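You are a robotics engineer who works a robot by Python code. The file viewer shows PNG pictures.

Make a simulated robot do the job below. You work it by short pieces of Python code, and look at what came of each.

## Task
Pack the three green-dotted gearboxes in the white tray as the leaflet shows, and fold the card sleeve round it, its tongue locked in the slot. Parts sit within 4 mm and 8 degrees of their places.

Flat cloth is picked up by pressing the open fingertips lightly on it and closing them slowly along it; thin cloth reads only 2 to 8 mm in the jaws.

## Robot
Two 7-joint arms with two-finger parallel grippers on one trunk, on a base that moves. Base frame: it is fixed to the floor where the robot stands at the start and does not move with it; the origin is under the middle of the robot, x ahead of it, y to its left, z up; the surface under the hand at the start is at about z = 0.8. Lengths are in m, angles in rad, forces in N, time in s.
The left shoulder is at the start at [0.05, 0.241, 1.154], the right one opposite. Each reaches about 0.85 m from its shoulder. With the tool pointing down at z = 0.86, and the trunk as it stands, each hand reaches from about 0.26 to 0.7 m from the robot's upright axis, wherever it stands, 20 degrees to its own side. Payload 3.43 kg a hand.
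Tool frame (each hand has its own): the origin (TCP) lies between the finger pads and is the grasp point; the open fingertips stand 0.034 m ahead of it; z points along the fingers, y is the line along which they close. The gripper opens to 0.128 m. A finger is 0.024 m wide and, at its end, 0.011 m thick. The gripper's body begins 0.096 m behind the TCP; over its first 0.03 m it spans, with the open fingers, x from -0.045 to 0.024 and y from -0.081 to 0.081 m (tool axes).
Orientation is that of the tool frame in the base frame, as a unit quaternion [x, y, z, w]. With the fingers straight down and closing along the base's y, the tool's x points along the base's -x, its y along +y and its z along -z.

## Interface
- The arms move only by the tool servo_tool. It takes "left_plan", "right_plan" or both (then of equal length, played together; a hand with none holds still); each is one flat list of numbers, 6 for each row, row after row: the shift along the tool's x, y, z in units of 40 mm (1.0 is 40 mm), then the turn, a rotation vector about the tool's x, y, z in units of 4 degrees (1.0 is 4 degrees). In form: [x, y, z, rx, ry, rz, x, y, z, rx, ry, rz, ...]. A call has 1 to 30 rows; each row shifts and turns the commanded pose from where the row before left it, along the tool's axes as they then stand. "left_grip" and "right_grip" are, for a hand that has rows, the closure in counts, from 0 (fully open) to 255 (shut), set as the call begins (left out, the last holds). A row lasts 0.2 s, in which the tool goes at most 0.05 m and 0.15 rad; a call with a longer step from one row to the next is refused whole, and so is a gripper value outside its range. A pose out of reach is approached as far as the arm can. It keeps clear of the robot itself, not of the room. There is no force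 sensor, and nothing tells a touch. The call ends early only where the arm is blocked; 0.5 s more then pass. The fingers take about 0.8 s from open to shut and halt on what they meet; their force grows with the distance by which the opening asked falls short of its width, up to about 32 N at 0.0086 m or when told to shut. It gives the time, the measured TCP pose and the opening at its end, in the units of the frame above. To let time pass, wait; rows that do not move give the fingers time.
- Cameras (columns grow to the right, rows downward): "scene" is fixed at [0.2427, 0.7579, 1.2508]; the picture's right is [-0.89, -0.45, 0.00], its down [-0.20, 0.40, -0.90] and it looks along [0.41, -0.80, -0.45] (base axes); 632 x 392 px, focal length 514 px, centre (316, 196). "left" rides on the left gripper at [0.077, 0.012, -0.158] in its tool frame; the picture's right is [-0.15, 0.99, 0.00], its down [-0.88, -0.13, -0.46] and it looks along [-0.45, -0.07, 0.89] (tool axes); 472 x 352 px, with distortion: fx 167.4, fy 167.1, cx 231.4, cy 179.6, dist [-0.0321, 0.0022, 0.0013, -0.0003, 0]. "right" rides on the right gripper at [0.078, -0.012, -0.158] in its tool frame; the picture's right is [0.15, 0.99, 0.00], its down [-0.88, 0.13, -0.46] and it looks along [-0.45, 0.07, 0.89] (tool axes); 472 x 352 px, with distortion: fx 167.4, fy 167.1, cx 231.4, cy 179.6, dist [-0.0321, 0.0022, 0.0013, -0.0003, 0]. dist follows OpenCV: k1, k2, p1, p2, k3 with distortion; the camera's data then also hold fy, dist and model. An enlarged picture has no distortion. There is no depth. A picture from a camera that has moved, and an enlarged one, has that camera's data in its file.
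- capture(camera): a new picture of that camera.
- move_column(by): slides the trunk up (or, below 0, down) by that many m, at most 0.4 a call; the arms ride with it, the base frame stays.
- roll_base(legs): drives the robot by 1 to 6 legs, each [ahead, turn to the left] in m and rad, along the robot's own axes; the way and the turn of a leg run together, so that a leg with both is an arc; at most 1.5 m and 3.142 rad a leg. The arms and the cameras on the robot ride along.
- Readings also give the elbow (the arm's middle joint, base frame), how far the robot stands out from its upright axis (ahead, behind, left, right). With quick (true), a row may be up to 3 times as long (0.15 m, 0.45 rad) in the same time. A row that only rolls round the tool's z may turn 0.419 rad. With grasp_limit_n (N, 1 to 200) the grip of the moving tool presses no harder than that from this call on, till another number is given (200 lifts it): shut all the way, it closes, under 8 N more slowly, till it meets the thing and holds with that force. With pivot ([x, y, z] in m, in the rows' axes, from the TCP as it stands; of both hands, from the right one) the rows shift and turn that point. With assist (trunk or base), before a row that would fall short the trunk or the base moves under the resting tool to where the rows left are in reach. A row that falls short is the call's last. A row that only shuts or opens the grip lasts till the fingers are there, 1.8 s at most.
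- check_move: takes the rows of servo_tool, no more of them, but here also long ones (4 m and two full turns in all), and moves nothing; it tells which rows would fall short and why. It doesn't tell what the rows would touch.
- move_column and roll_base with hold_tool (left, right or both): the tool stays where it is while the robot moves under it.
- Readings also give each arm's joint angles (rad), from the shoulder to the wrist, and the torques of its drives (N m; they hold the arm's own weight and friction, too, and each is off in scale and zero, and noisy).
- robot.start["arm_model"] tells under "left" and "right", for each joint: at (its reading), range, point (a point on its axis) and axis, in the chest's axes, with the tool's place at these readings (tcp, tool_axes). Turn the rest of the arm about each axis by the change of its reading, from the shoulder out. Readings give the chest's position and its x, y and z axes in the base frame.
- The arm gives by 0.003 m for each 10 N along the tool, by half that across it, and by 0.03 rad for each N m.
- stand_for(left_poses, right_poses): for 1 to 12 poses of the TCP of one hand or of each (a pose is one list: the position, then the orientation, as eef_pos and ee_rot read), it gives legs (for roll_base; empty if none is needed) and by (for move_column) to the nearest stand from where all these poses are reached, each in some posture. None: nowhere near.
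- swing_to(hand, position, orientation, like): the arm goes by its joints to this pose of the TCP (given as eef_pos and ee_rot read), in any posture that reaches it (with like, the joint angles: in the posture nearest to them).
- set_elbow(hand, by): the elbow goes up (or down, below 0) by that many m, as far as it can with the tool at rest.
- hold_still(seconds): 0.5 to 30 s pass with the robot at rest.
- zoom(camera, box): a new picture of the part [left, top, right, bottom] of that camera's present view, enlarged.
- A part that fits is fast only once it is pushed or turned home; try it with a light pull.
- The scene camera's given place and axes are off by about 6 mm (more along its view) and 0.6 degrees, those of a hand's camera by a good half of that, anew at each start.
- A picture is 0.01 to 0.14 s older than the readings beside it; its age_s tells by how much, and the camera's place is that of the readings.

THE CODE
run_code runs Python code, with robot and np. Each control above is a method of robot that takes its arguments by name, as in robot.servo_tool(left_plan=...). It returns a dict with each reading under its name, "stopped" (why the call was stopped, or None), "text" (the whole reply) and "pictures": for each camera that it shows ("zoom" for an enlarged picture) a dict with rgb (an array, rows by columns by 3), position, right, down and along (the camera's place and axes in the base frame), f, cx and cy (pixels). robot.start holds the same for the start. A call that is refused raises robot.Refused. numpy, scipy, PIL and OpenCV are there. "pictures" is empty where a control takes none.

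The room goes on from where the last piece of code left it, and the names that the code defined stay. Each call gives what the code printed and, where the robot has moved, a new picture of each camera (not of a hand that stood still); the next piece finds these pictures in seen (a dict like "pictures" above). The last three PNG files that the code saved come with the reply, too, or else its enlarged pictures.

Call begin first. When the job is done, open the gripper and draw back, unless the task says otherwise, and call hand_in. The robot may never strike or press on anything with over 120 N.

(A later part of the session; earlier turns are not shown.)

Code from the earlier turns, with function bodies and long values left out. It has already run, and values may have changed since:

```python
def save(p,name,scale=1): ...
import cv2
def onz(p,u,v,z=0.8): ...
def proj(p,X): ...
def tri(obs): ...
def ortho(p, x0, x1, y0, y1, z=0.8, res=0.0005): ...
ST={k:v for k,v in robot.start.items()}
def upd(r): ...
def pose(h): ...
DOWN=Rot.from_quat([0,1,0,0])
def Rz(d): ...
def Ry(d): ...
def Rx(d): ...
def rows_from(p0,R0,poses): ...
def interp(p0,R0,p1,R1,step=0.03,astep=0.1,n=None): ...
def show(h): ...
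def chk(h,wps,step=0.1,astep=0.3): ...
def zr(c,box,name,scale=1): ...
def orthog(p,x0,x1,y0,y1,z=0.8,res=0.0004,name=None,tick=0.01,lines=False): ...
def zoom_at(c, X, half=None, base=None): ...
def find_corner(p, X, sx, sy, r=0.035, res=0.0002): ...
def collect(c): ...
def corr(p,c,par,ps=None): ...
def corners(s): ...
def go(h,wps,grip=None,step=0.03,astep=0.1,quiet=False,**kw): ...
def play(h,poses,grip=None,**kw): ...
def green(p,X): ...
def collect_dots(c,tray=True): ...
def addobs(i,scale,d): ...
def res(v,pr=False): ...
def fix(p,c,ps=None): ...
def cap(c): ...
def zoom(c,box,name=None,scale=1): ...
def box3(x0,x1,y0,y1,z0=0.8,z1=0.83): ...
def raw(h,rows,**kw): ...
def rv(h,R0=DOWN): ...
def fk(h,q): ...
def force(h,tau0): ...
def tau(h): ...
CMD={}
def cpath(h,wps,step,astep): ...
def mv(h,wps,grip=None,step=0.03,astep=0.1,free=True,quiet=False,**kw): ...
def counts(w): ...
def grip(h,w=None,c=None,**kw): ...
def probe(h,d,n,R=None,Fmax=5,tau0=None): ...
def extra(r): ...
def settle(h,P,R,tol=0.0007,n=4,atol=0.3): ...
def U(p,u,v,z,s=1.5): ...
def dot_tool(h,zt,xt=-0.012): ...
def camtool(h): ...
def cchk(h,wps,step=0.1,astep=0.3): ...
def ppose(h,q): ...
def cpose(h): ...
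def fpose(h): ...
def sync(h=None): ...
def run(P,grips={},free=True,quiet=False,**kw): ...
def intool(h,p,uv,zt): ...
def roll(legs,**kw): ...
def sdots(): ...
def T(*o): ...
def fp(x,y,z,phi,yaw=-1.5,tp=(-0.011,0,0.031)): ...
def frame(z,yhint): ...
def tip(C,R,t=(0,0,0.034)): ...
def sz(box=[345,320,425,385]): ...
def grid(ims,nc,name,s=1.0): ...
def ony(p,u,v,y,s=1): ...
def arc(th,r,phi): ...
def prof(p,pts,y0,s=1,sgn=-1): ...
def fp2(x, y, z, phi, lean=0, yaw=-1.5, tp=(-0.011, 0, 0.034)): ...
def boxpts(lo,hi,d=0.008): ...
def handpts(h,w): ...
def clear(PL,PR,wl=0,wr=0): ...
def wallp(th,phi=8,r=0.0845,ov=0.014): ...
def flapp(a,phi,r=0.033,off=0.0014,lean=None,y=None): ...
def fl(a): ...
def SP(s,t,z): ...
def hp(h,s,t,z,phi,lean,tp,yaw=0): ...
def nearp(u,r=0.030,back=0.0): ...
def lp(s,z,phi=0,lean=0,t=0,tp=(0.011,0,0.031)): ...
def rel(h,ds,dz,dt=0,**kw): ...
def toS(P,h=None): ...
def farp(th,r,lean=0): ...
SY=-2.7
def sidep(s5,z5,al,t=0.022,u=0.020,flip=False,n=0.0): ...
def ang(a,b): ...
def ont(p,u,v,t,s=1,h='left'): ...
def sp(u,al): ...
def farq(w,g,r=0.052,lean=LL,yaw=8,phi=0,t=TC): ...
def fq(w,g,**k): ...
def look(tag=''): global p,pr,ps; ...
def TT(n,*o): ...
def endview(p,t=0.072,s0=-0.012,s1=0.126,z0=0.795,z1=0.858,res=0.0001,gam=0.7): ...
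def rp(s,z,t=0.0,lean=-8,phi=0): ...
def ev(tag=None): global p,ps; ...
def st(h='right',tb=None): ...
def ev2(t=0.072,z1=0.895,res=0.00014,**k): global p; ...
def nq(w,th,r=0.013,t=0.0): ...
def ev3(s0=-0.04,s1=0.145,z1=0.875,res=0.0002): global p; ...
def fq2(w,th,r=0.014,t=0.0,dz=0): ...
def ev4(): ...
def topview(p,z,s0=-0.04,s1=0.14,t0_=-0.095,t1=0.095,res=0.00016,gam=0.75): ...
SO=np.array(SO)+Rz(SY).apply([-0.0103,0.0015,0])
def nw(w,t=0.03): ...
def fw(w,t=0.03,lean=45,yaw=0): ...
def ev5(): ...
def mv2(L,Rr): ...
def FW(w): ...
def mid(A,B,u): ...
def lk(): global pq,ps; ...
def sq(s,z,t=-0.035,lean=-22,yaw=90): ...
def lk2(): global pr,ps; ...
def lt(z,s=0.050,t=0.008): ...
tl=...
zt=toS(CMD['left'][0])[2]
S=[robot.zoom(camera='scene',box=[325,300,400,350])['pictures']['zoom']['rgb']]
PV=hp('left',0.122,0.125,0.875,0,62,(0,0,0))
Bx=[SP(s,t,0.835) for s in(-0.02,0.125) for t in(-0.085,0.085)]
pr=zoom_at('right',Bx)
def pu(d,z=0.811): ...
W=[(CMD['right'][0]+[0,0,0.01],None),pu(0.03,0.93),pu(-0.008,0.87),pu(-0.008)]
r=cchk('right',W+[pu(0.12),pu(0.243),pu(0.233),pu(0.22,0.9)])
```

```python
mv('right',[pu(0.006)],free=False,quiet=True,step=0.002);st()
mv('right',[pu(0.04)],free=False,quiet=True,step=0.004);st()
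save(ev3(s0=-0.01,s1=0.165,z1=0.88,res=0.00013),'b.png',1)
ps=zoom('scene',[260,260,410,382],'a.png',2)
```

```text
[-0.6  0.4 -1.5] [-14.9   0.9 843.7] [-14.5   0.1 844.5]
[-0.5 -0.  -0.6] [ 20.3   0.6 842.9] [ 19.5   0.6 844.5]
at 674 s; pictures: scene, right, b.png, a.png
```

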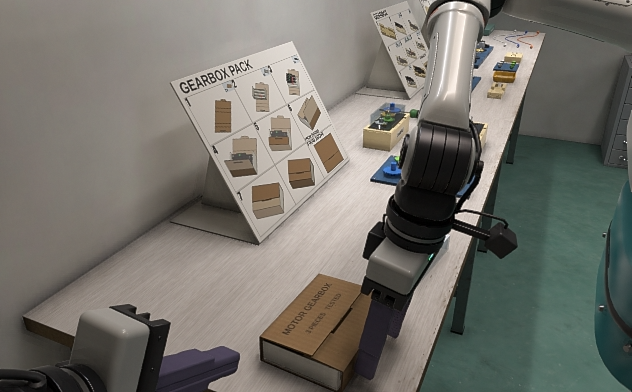

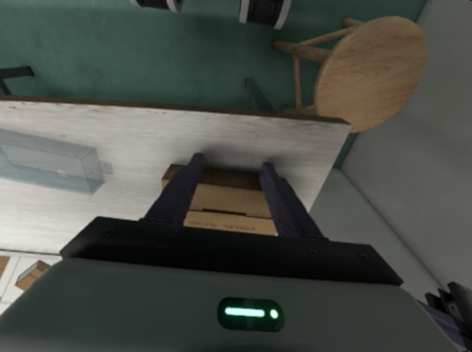

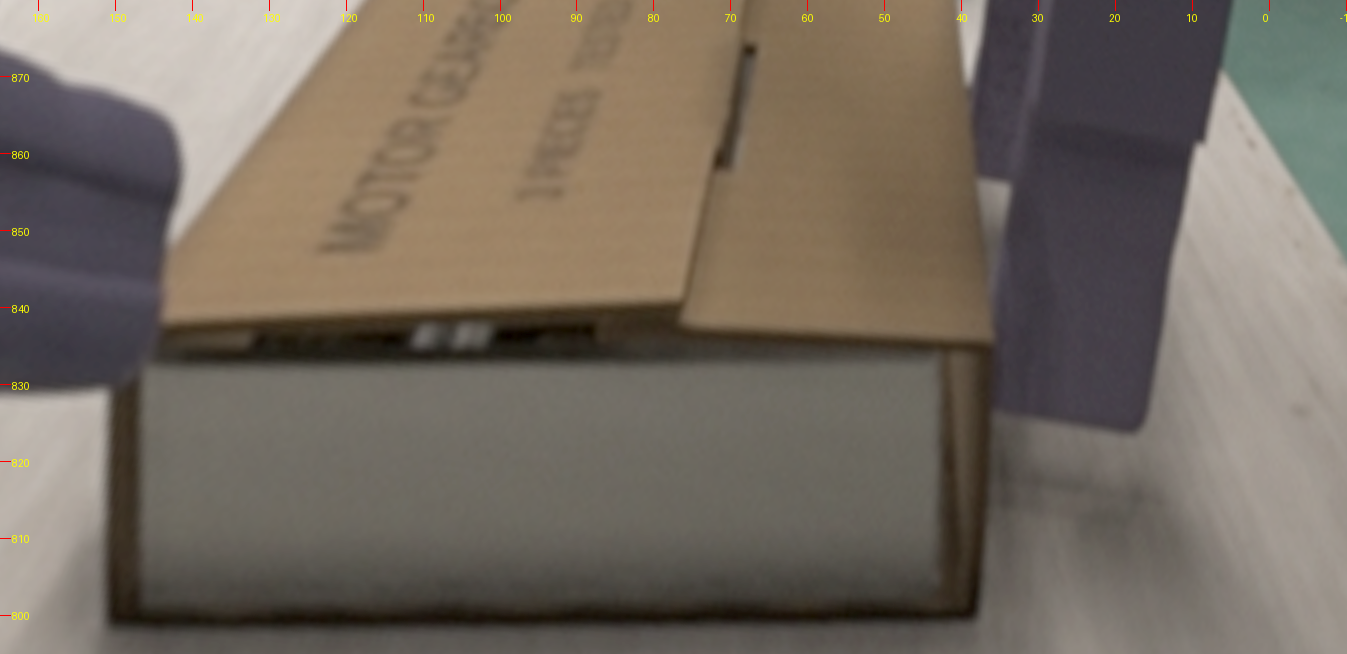

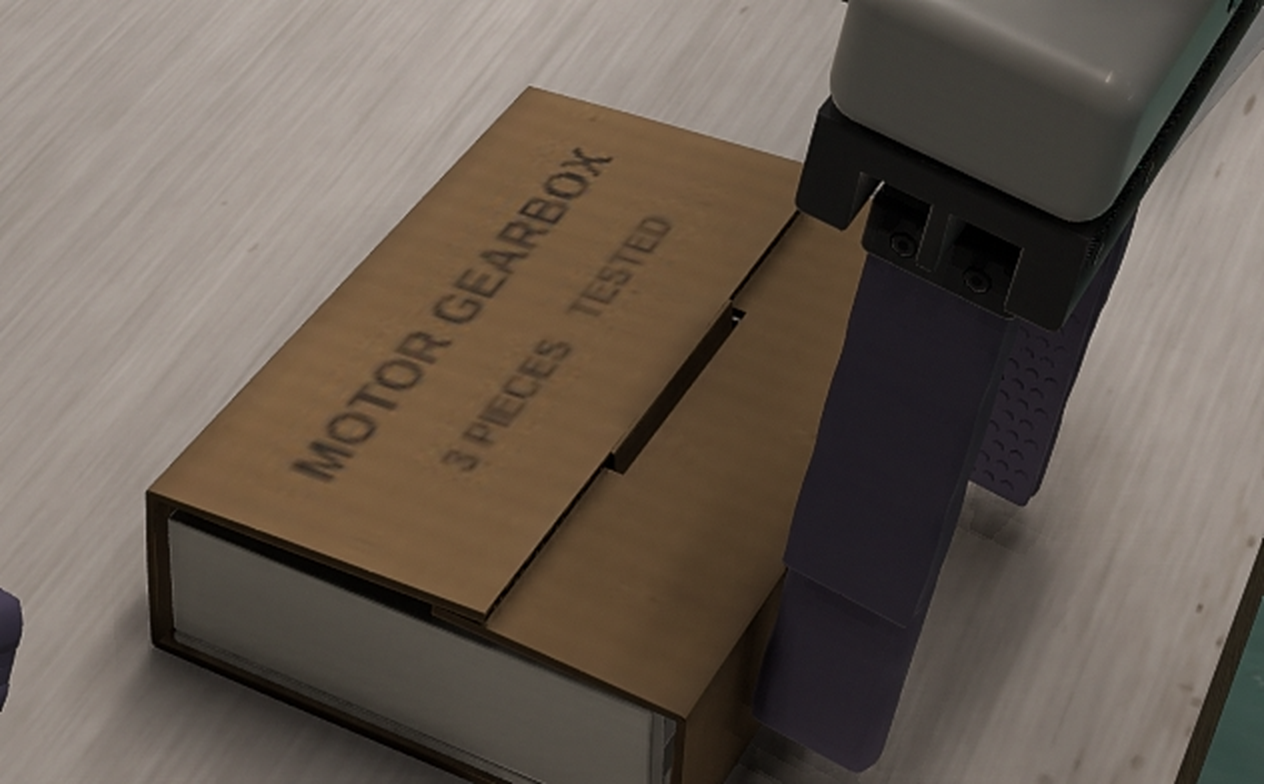

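```python
for d in(0.11,0.18,0.241):
    mv('right',[pu(d,0.812)],free=False,quiet=True,step=0.006);F=st()
mv('right',[pu(0.225,0.813)],free=False,quiet=True,step=0.005)
mv('right',[pu(0.215,0.90)],quiet=True,step=0.02)
q=cap('scene')
ps=zoom('scene',[130,215,290,330],'a.png',2)
```

```text
[-1.3 -0.4 -0.8] [ 89.1   1.1 846.5] [ 89.5   1.5 845.5]
[-0.9 -0.2 -2.2] [158.1   2.3 845.3] [159.5   2.5 845.5]
[-1.   0.1 -3.9] [219.5   3.3 843.6] [220.5   3.4 845.5]
at 684 s; pictures: scene, right, a.png
```

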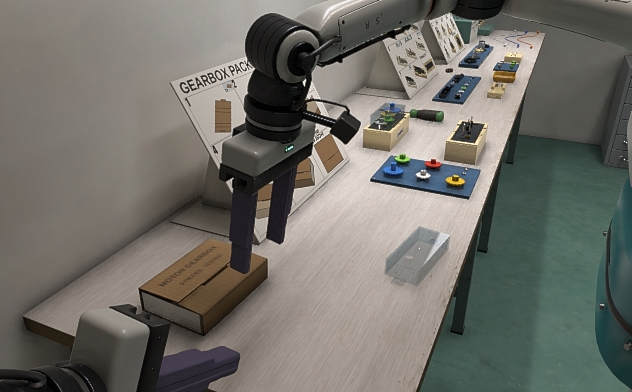

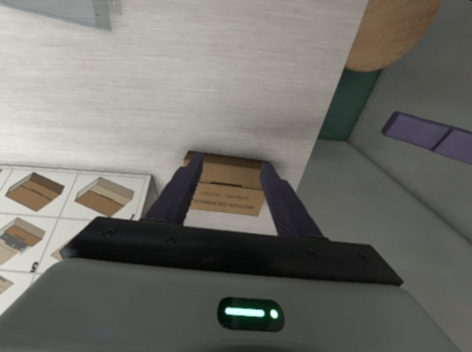

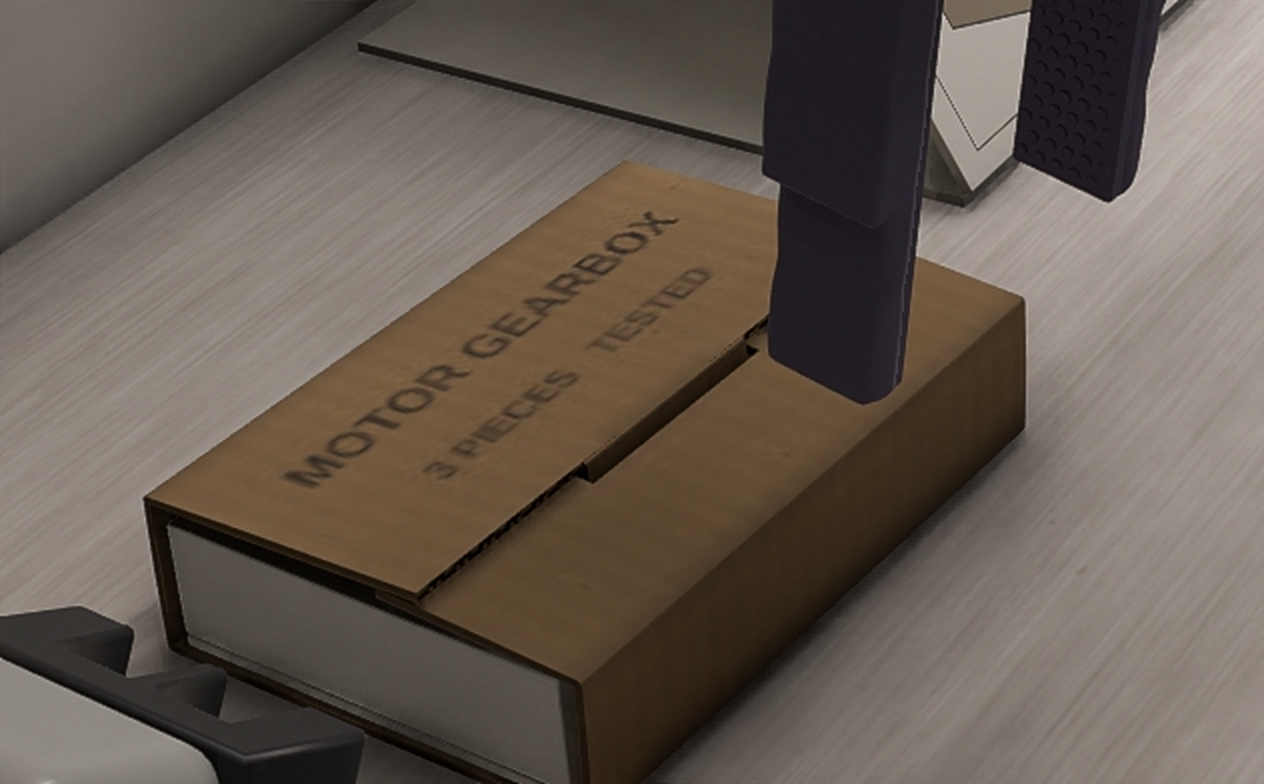

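```python
mv('right',[pu(0.17,0.97),rp(0.06,1.0,t=-0.17,lean=0,phi=0)],grip=0,quiet=True)
SO_old=SO.copy();SO=SO+0.241*Rz(SY+0.8).apply([1,0,0])
PV=hp('left',0.06,0.17,0.90,0,55,(0,0,0))
r=cchk('left',[PV])
if 'every row' in r['text']: mv('left',[PV],quiet=True)
e1=ev3(s0=-0.022,s1=0.125,z1=0.86,res=0.00011)
s1=zoom('scene',[130,225,280,345],'a.png',2)
robot.hold_still(seconds=25)
e2=ev3(s0=-0.022,s1=0.125,z1=0.86,res=0.00011)
s2=zoom('scene',[130,225,280,345],'a.png',2)
grid([e1,e2],1,'b.png',1)
```

```text
left hand would fall short: row 1, 2 (row 1: joint 7 at its end (1 is at the shoulder); short by 0.042 m and 0.035 rad; no clear posture reaches the last pose from here; it does with the base 0.1 m ahead and 0.0 to the left; it does with the tool turned by [0.367, -0.227, 0.297] rad about the base axes; with assist the robot looks for a place from which the rows are in reach)
at 712 s; pictures: scene, right, a.png, b.png
```

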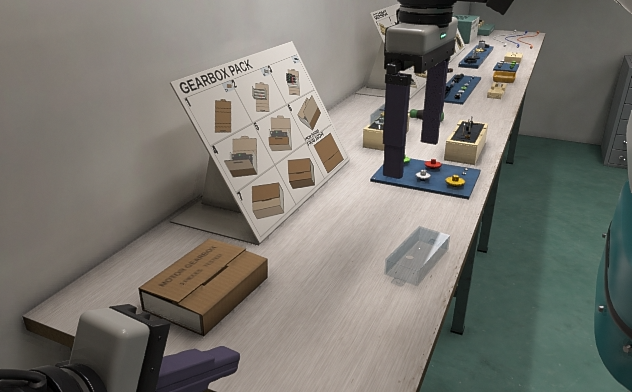

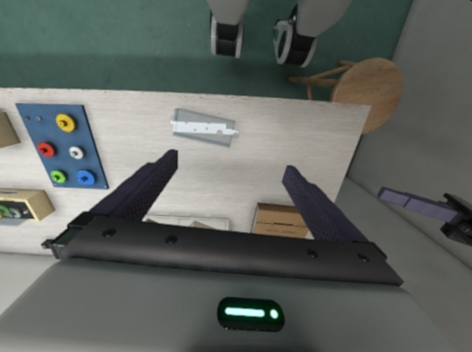

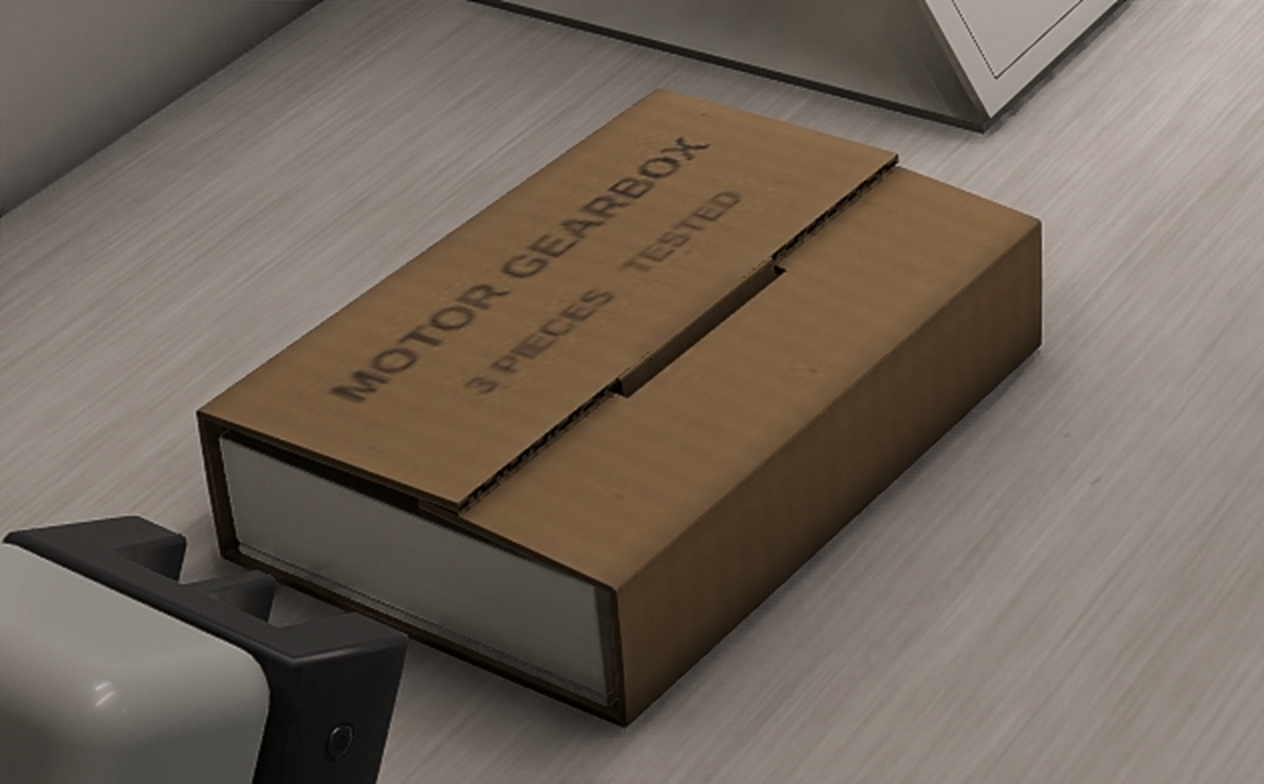

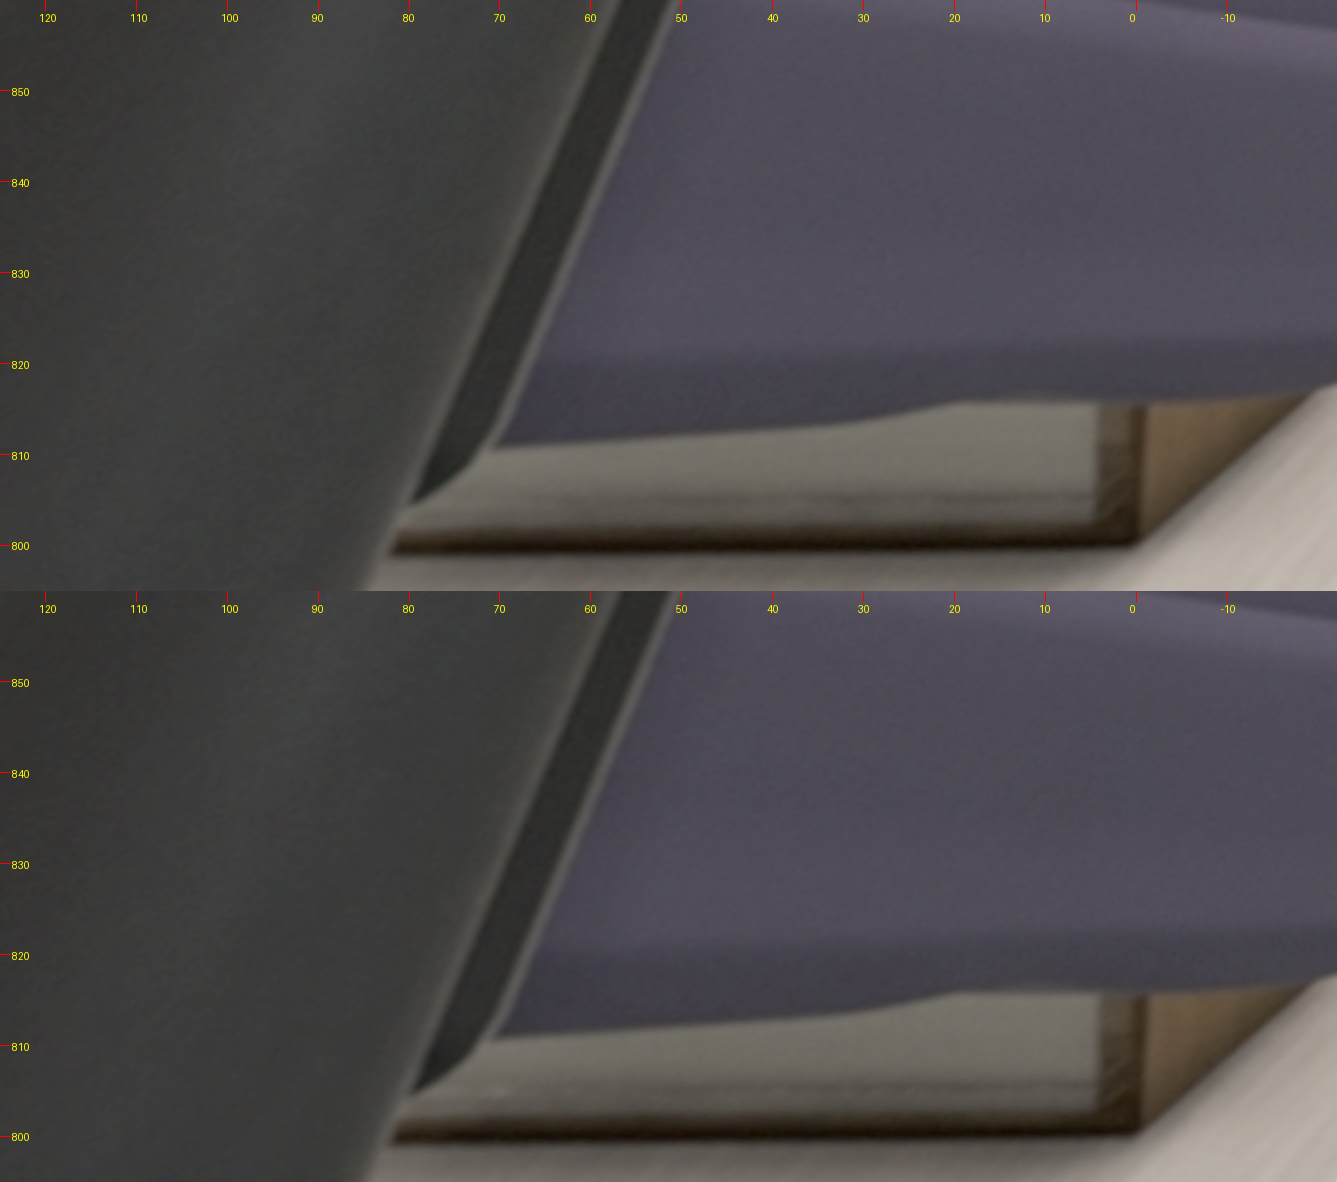

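```python
Pn=(np.array([0.42,0.50,0.97]),Rz(SY)*Rx(-30)*DOWN)
r=cchk('left',[(CMD['left'][0]+[-0.03,0,0.05],None),Pn])
if 'every row' in r['text']:
    mv('left',[(CMD['left'][0]+[-0.03,0,0.05],None),Pn],quiet=True);grip('left',c=0)
s3=zoom('scene',[130,225,280,345],'a.png',2)
s4=zoom('scene',[125,280,230,345])
def g(q): return cv2.cvtColor(q['rgb'],cv2.COLOR_RGB2GRAY).astype(np.float32)
for nm,bx in[('slot',(290,170,340,215)),('flapcorner',(205,235,255,275)),('nearcorner',(285,275,335,315))]:
    sl=(slice(bx[1],bx[3]),slice(bx[0],bx[2]))
    print(nm,np.round(cv2.phaseCorrelate(g(s1)[sl],g(s2)[sl])[0],2),np.round(cv2.phaseCorrelate(g(s1)[sl],g(s3)[sl])[0],2))
save(endview(s4,t=0.0735,s0=-0.015,s1=0.13,z1=0.855,res=0.00011),'b.png',1)
```

```text
every row is in reach
left grip 0.128 None
slot [-0.03  0.48] [-0.93 17.79]
flapcorner [-0.01  0.01] [21.16 -5.16]
nearcorner [ 0.02 -0.05] [34.4  -5.27]
at 715 s; pictures: scene, left, a.png, b.png
```

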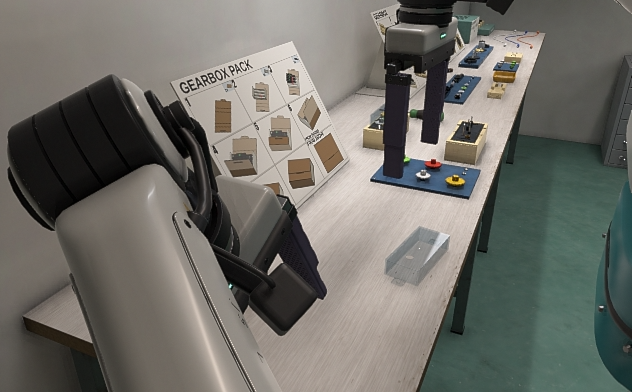

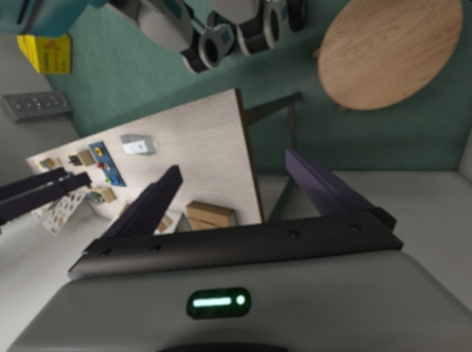

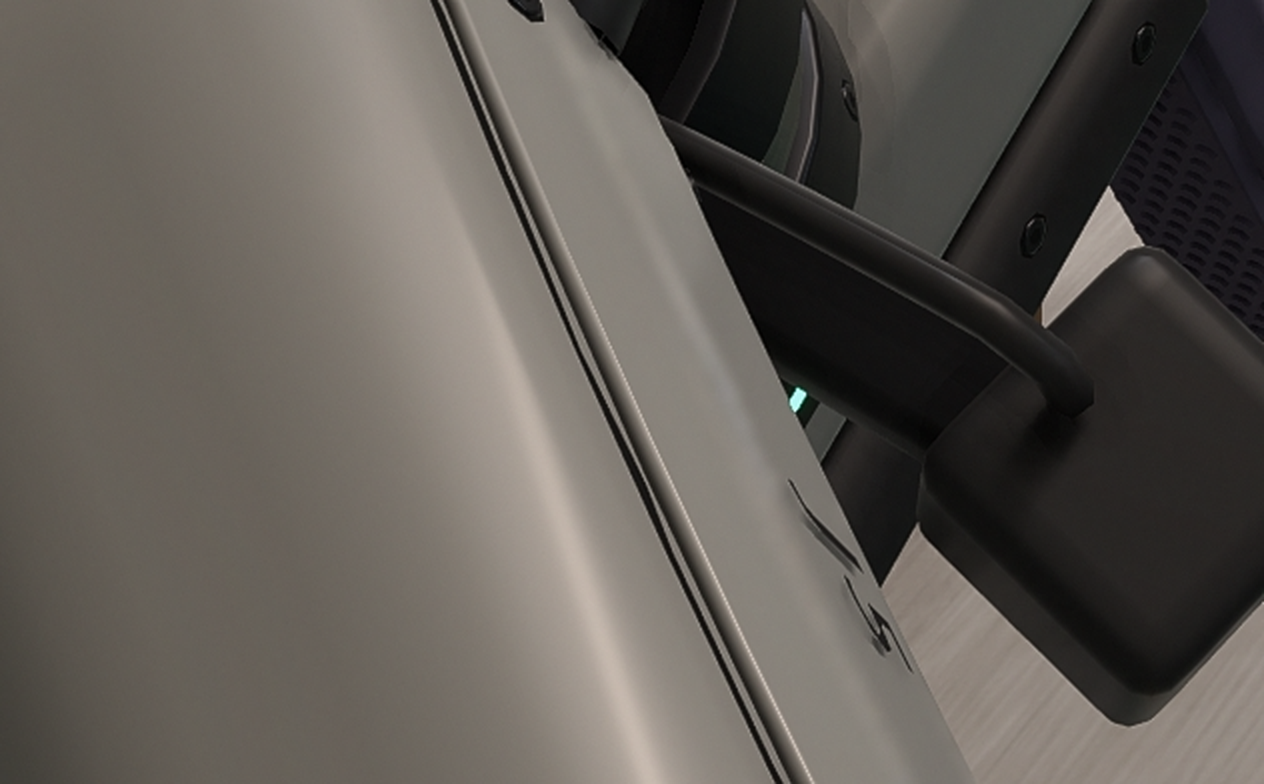

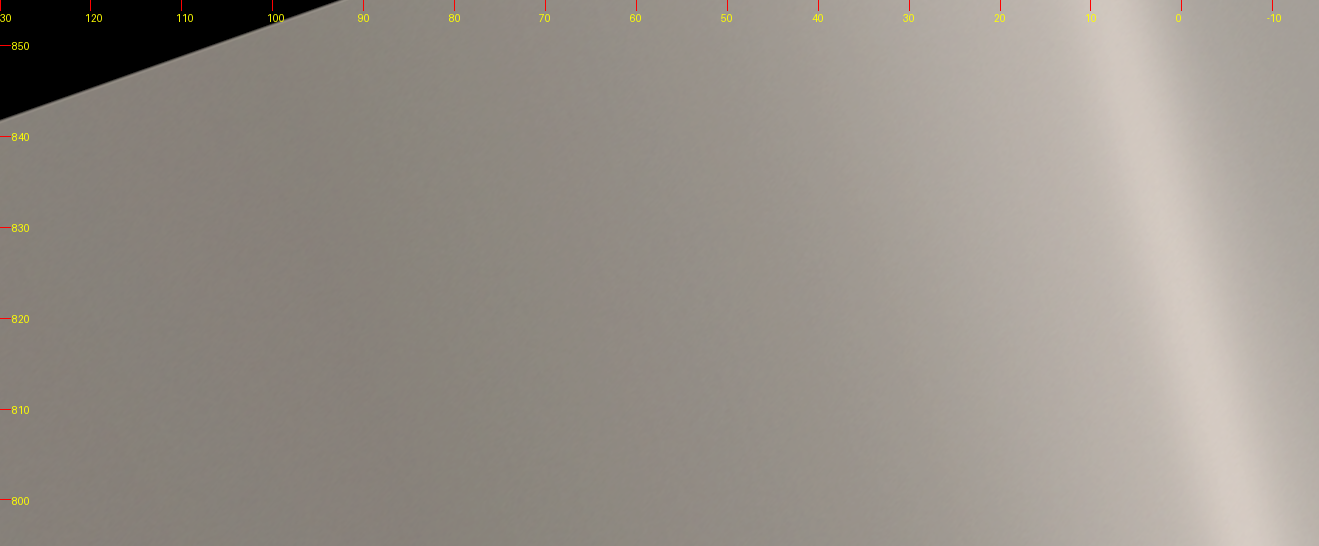

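```python
Pn=(np.array([0.37,0.38,1.03]),Rz(SY)*DOWN)
r=cchk('left',[Pn]);c=min(clear(q,CMD['right'],0.128,0.128) for q in cpath('left',[Pn],0.03,0.1));print(c)
if 'every row' in r['text'] and c>0.04: mv('left',[Pn],quiet=True)
s3=zoom('scene',[130,225,280,345],'a.png',2)
s4=zoom('scene',[125,280,230,345])
for nm,bx in[('slot',(290,170,340,220)),('flapcorner',(205,235,255,275)),('nearcorner',(285,275,335,315))]:
    sl=(slice(bx[1],bx[3]),slice(bx[0],bx[2]))
    print(nm,np.round(cv2.phaseCorrelate(g(s1)[sl],g(s3)[sl])[0],2))
save(endview(s4,t=0.0735,s0=-0.015,s1=0.13,z1=0.855,res=0.00011),'b.png',1)
```

```text
every row is in reach
0.083
slot [-2.36 -9.75]
flapcorner [-4.25 -6.64]
nearcorner [-12.81   2.91]
at 717 s; pictures: scene, left, a.png, b.png
```

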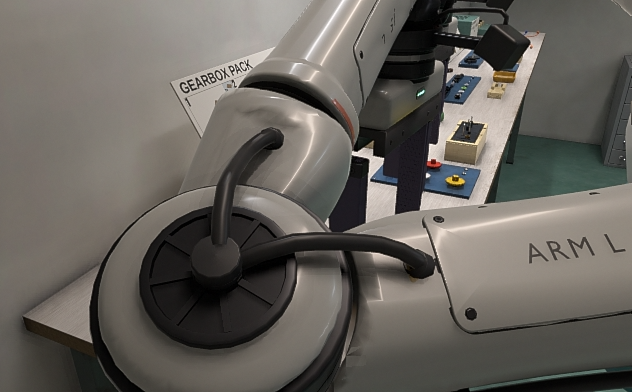

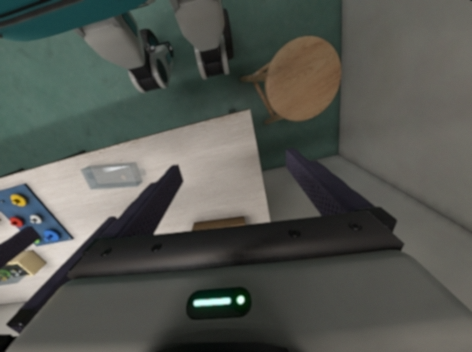

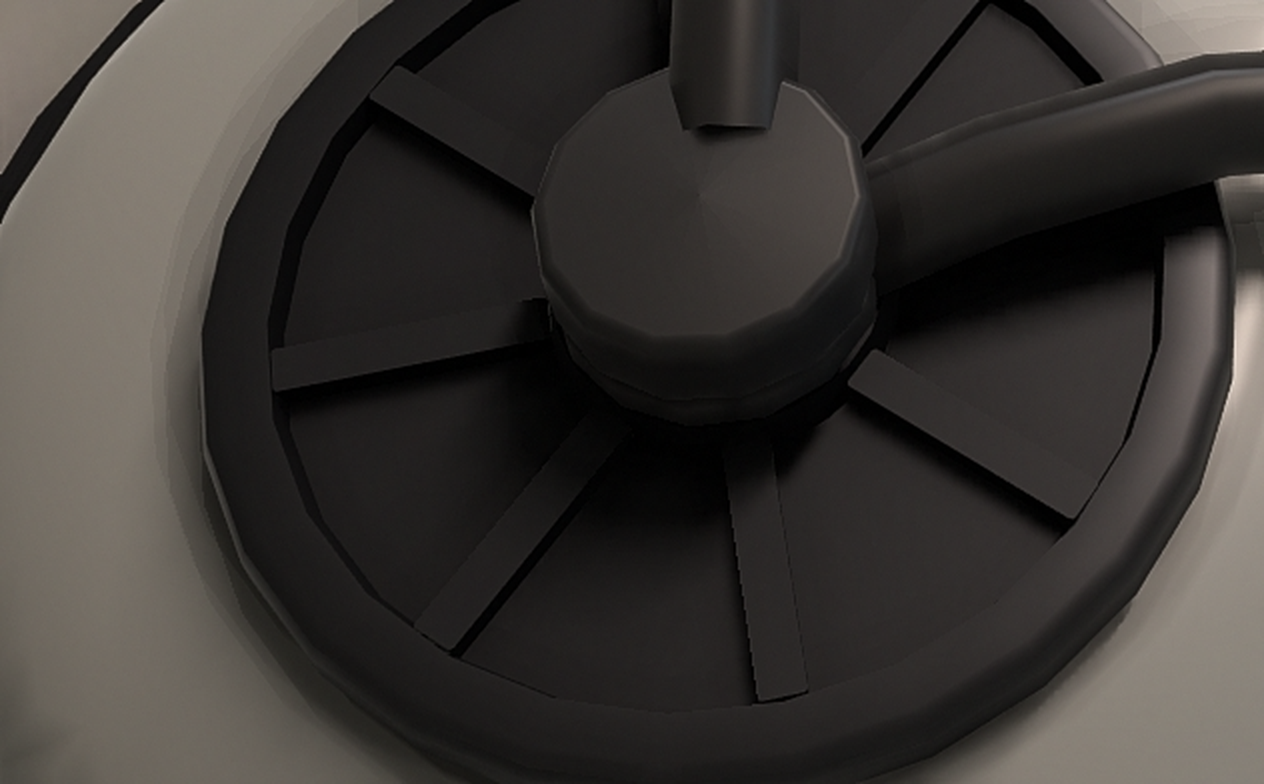

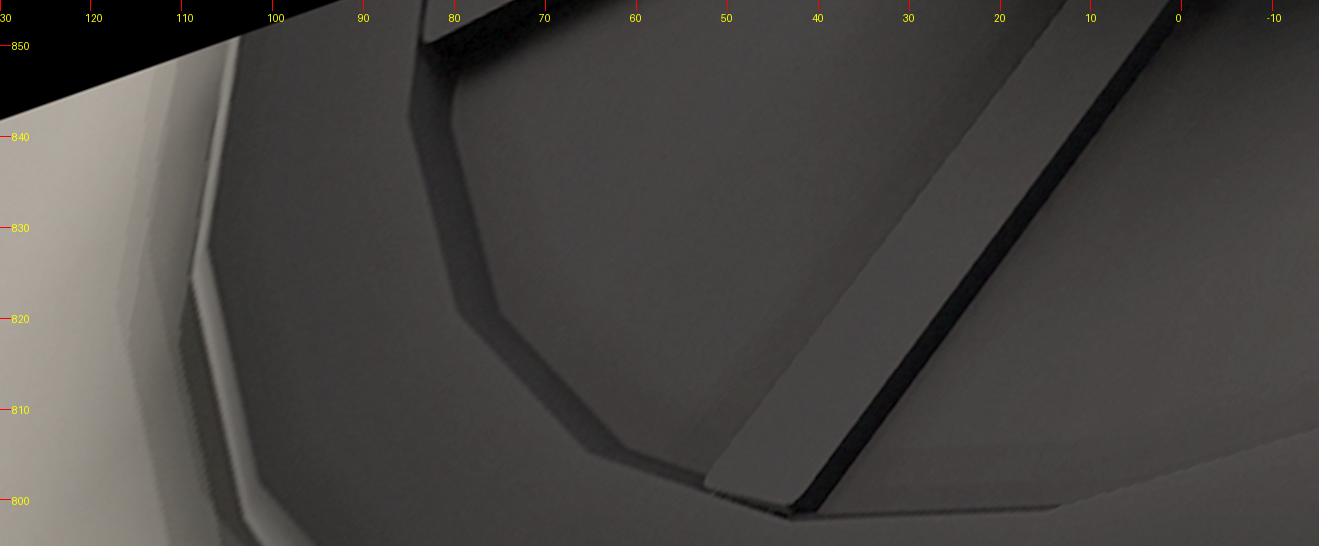

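```python
save(endview(s2,t=0.0735,s0=-0.015,s1=0.13,z1=0.855,res=0.00011),'b.png',1)
Pn=(np.array([0.50,0.40,0.99]),Rz(SY)*Rx(-10)*Ry(-30)*DOWN)
r=cchk('left',[Pn]);c=min(clear(q,CMD['right'],0.128,0.128) for q in cpath('left',[Pn],0.03,0.1));print(c)
if 'every row' in r['text'] and c>0.04: mv('left',[Pn],quiet=True)
Bx=[SP(s,t,z) for s in(-0.02,0.13) for t in(-0.085,0.085) for z in (0.8,0.84)]
q=zoom_at('left',Bx);save(q,'c.png',2)
for n,u,v in[('farTop',197,412),('farBot',222,556),('nearTop',618,590),('nearBot',626,726),('flapEdge',458,502),('trayFarTop',219,433),('trayNearTop',596,589),('trayFarBot',237,551),('trayNearBot',606,703)]:
    print(n,np.round(ont(s2,u,v,0.0735,2,None)*1000,1))
```

```text
every row is in reach
0.09
farTop [108.6  73.5 835.8]
farBot [109.   73.5 797.6]
nearTop [ -6.4  73.5 835.2]
nearBot [ -4.1  73.5 799.9]
flapEdge [ 34.5  73.5 840.8]
trayFarTop [102.8  73.5 832.5]
trayNearTop [ -0.5  73.5 833.1]
trayFarBot [103.9  73.5 801. ]
trayNearBot [  0.6  73.5 803.8]
at 718 s; pictures: scene, left, b.png, c.png
```

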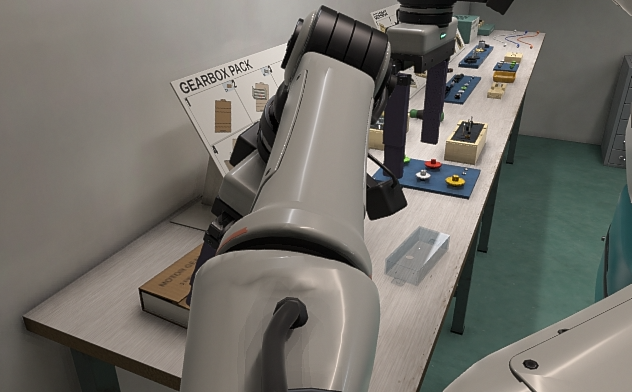

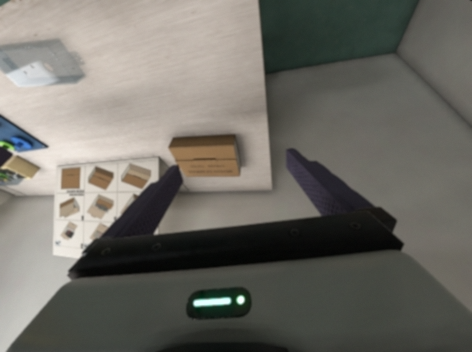

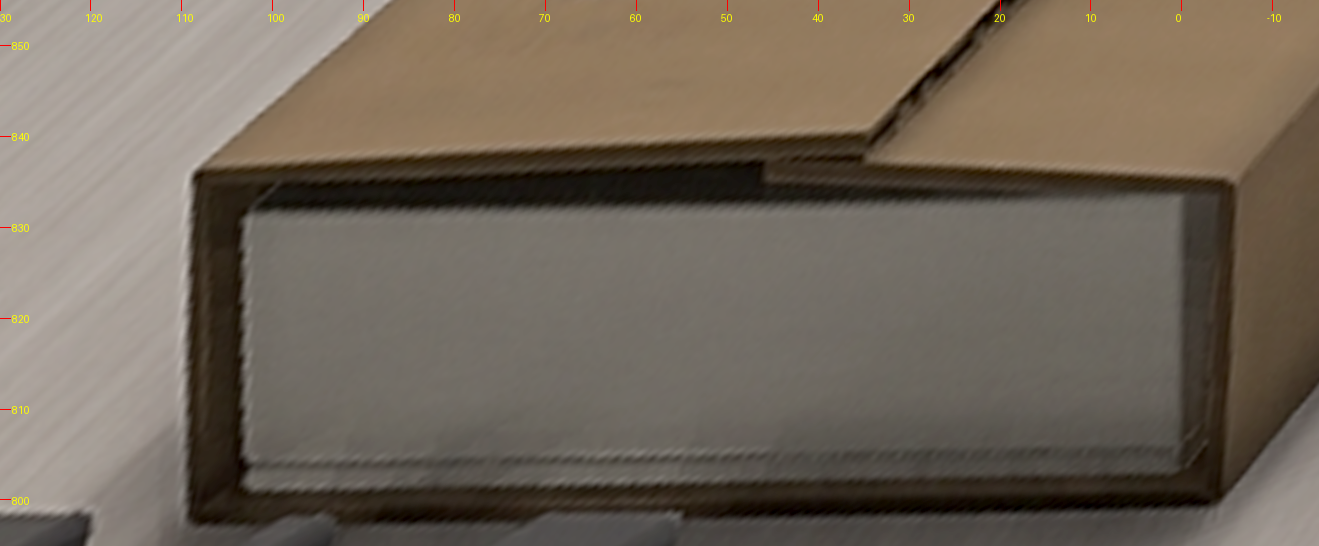

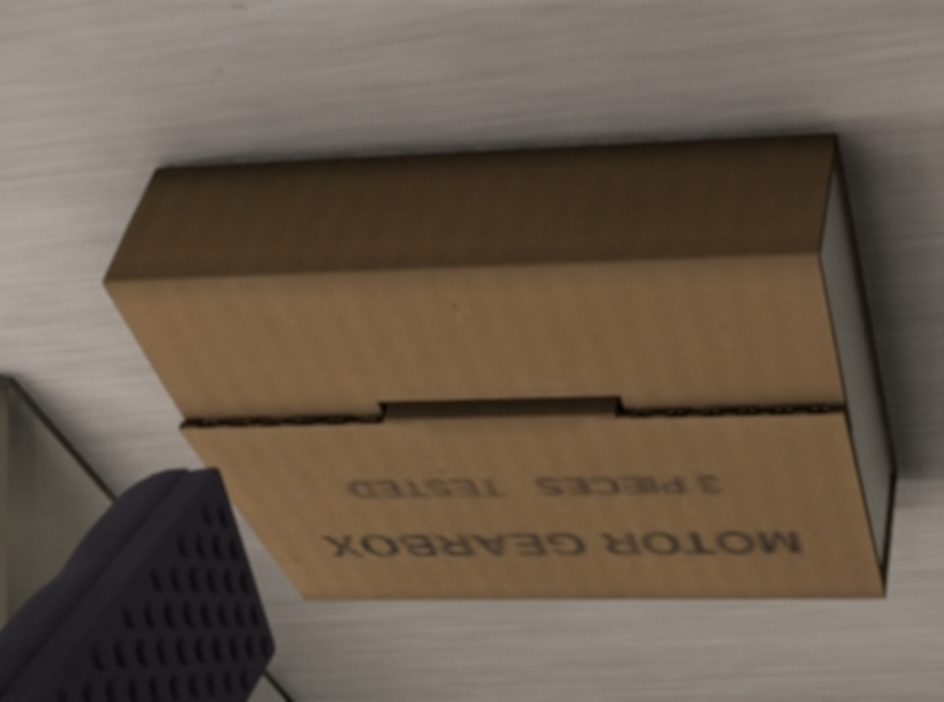

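```python
Pn=(np.array([0.42,0.42,1.02]),CMD['left'][1])
r=cchk('left',[Pn])
if 'every row' in r['text']: mv('left',[Pn],quiet=True)
q=zoom_at('left',Bx);save(q,'c.png',2)
print(ST['left_grip_width'],ST['right_grip_width'],pose('left')[0],pose('right')[0])
```

```text
every row is in reach
0.128 0.1279 [0.419  0.4206 1.0192] [0.4182 0.1272 1.0337]
at 720 s; pictures: scene, left, c.png
```

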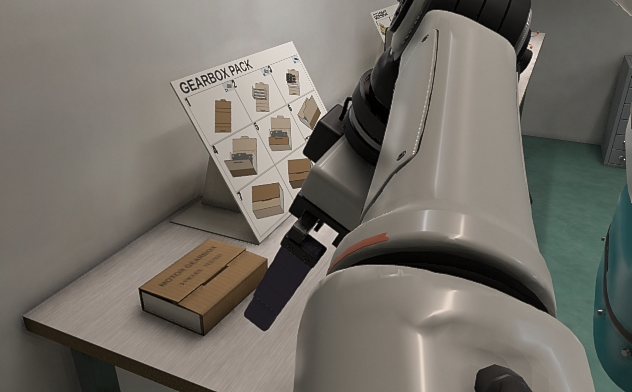

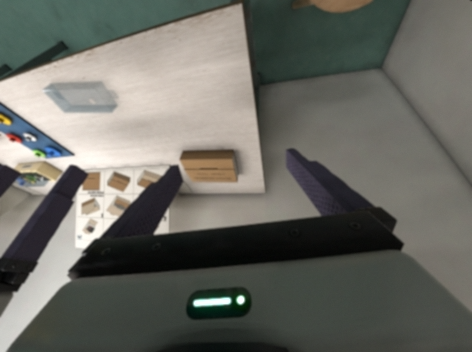

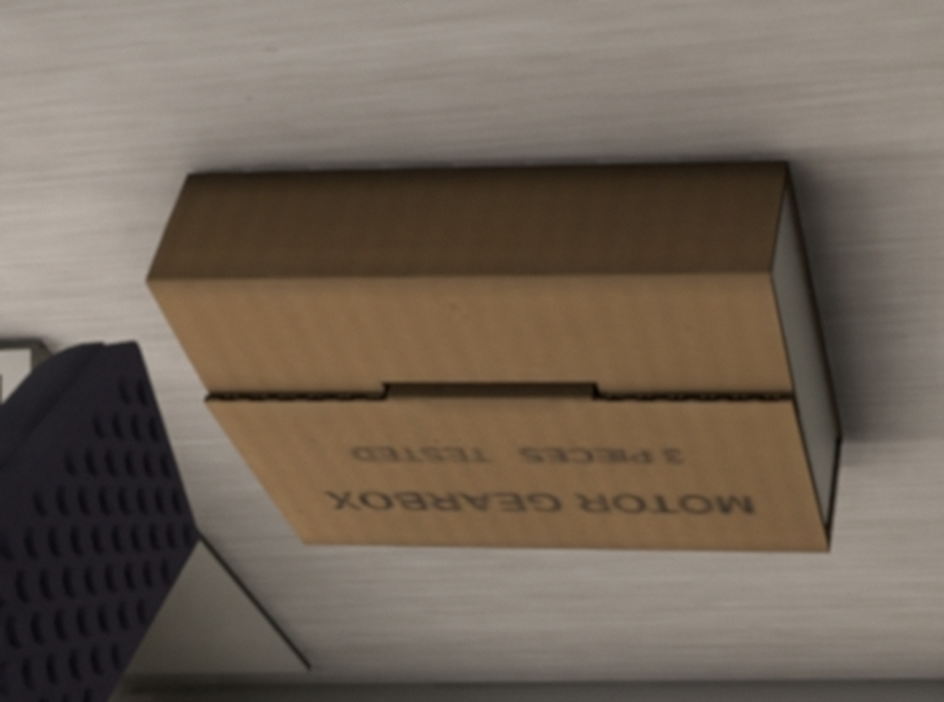

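Request:
hand_in()

```text
Handed in.
```

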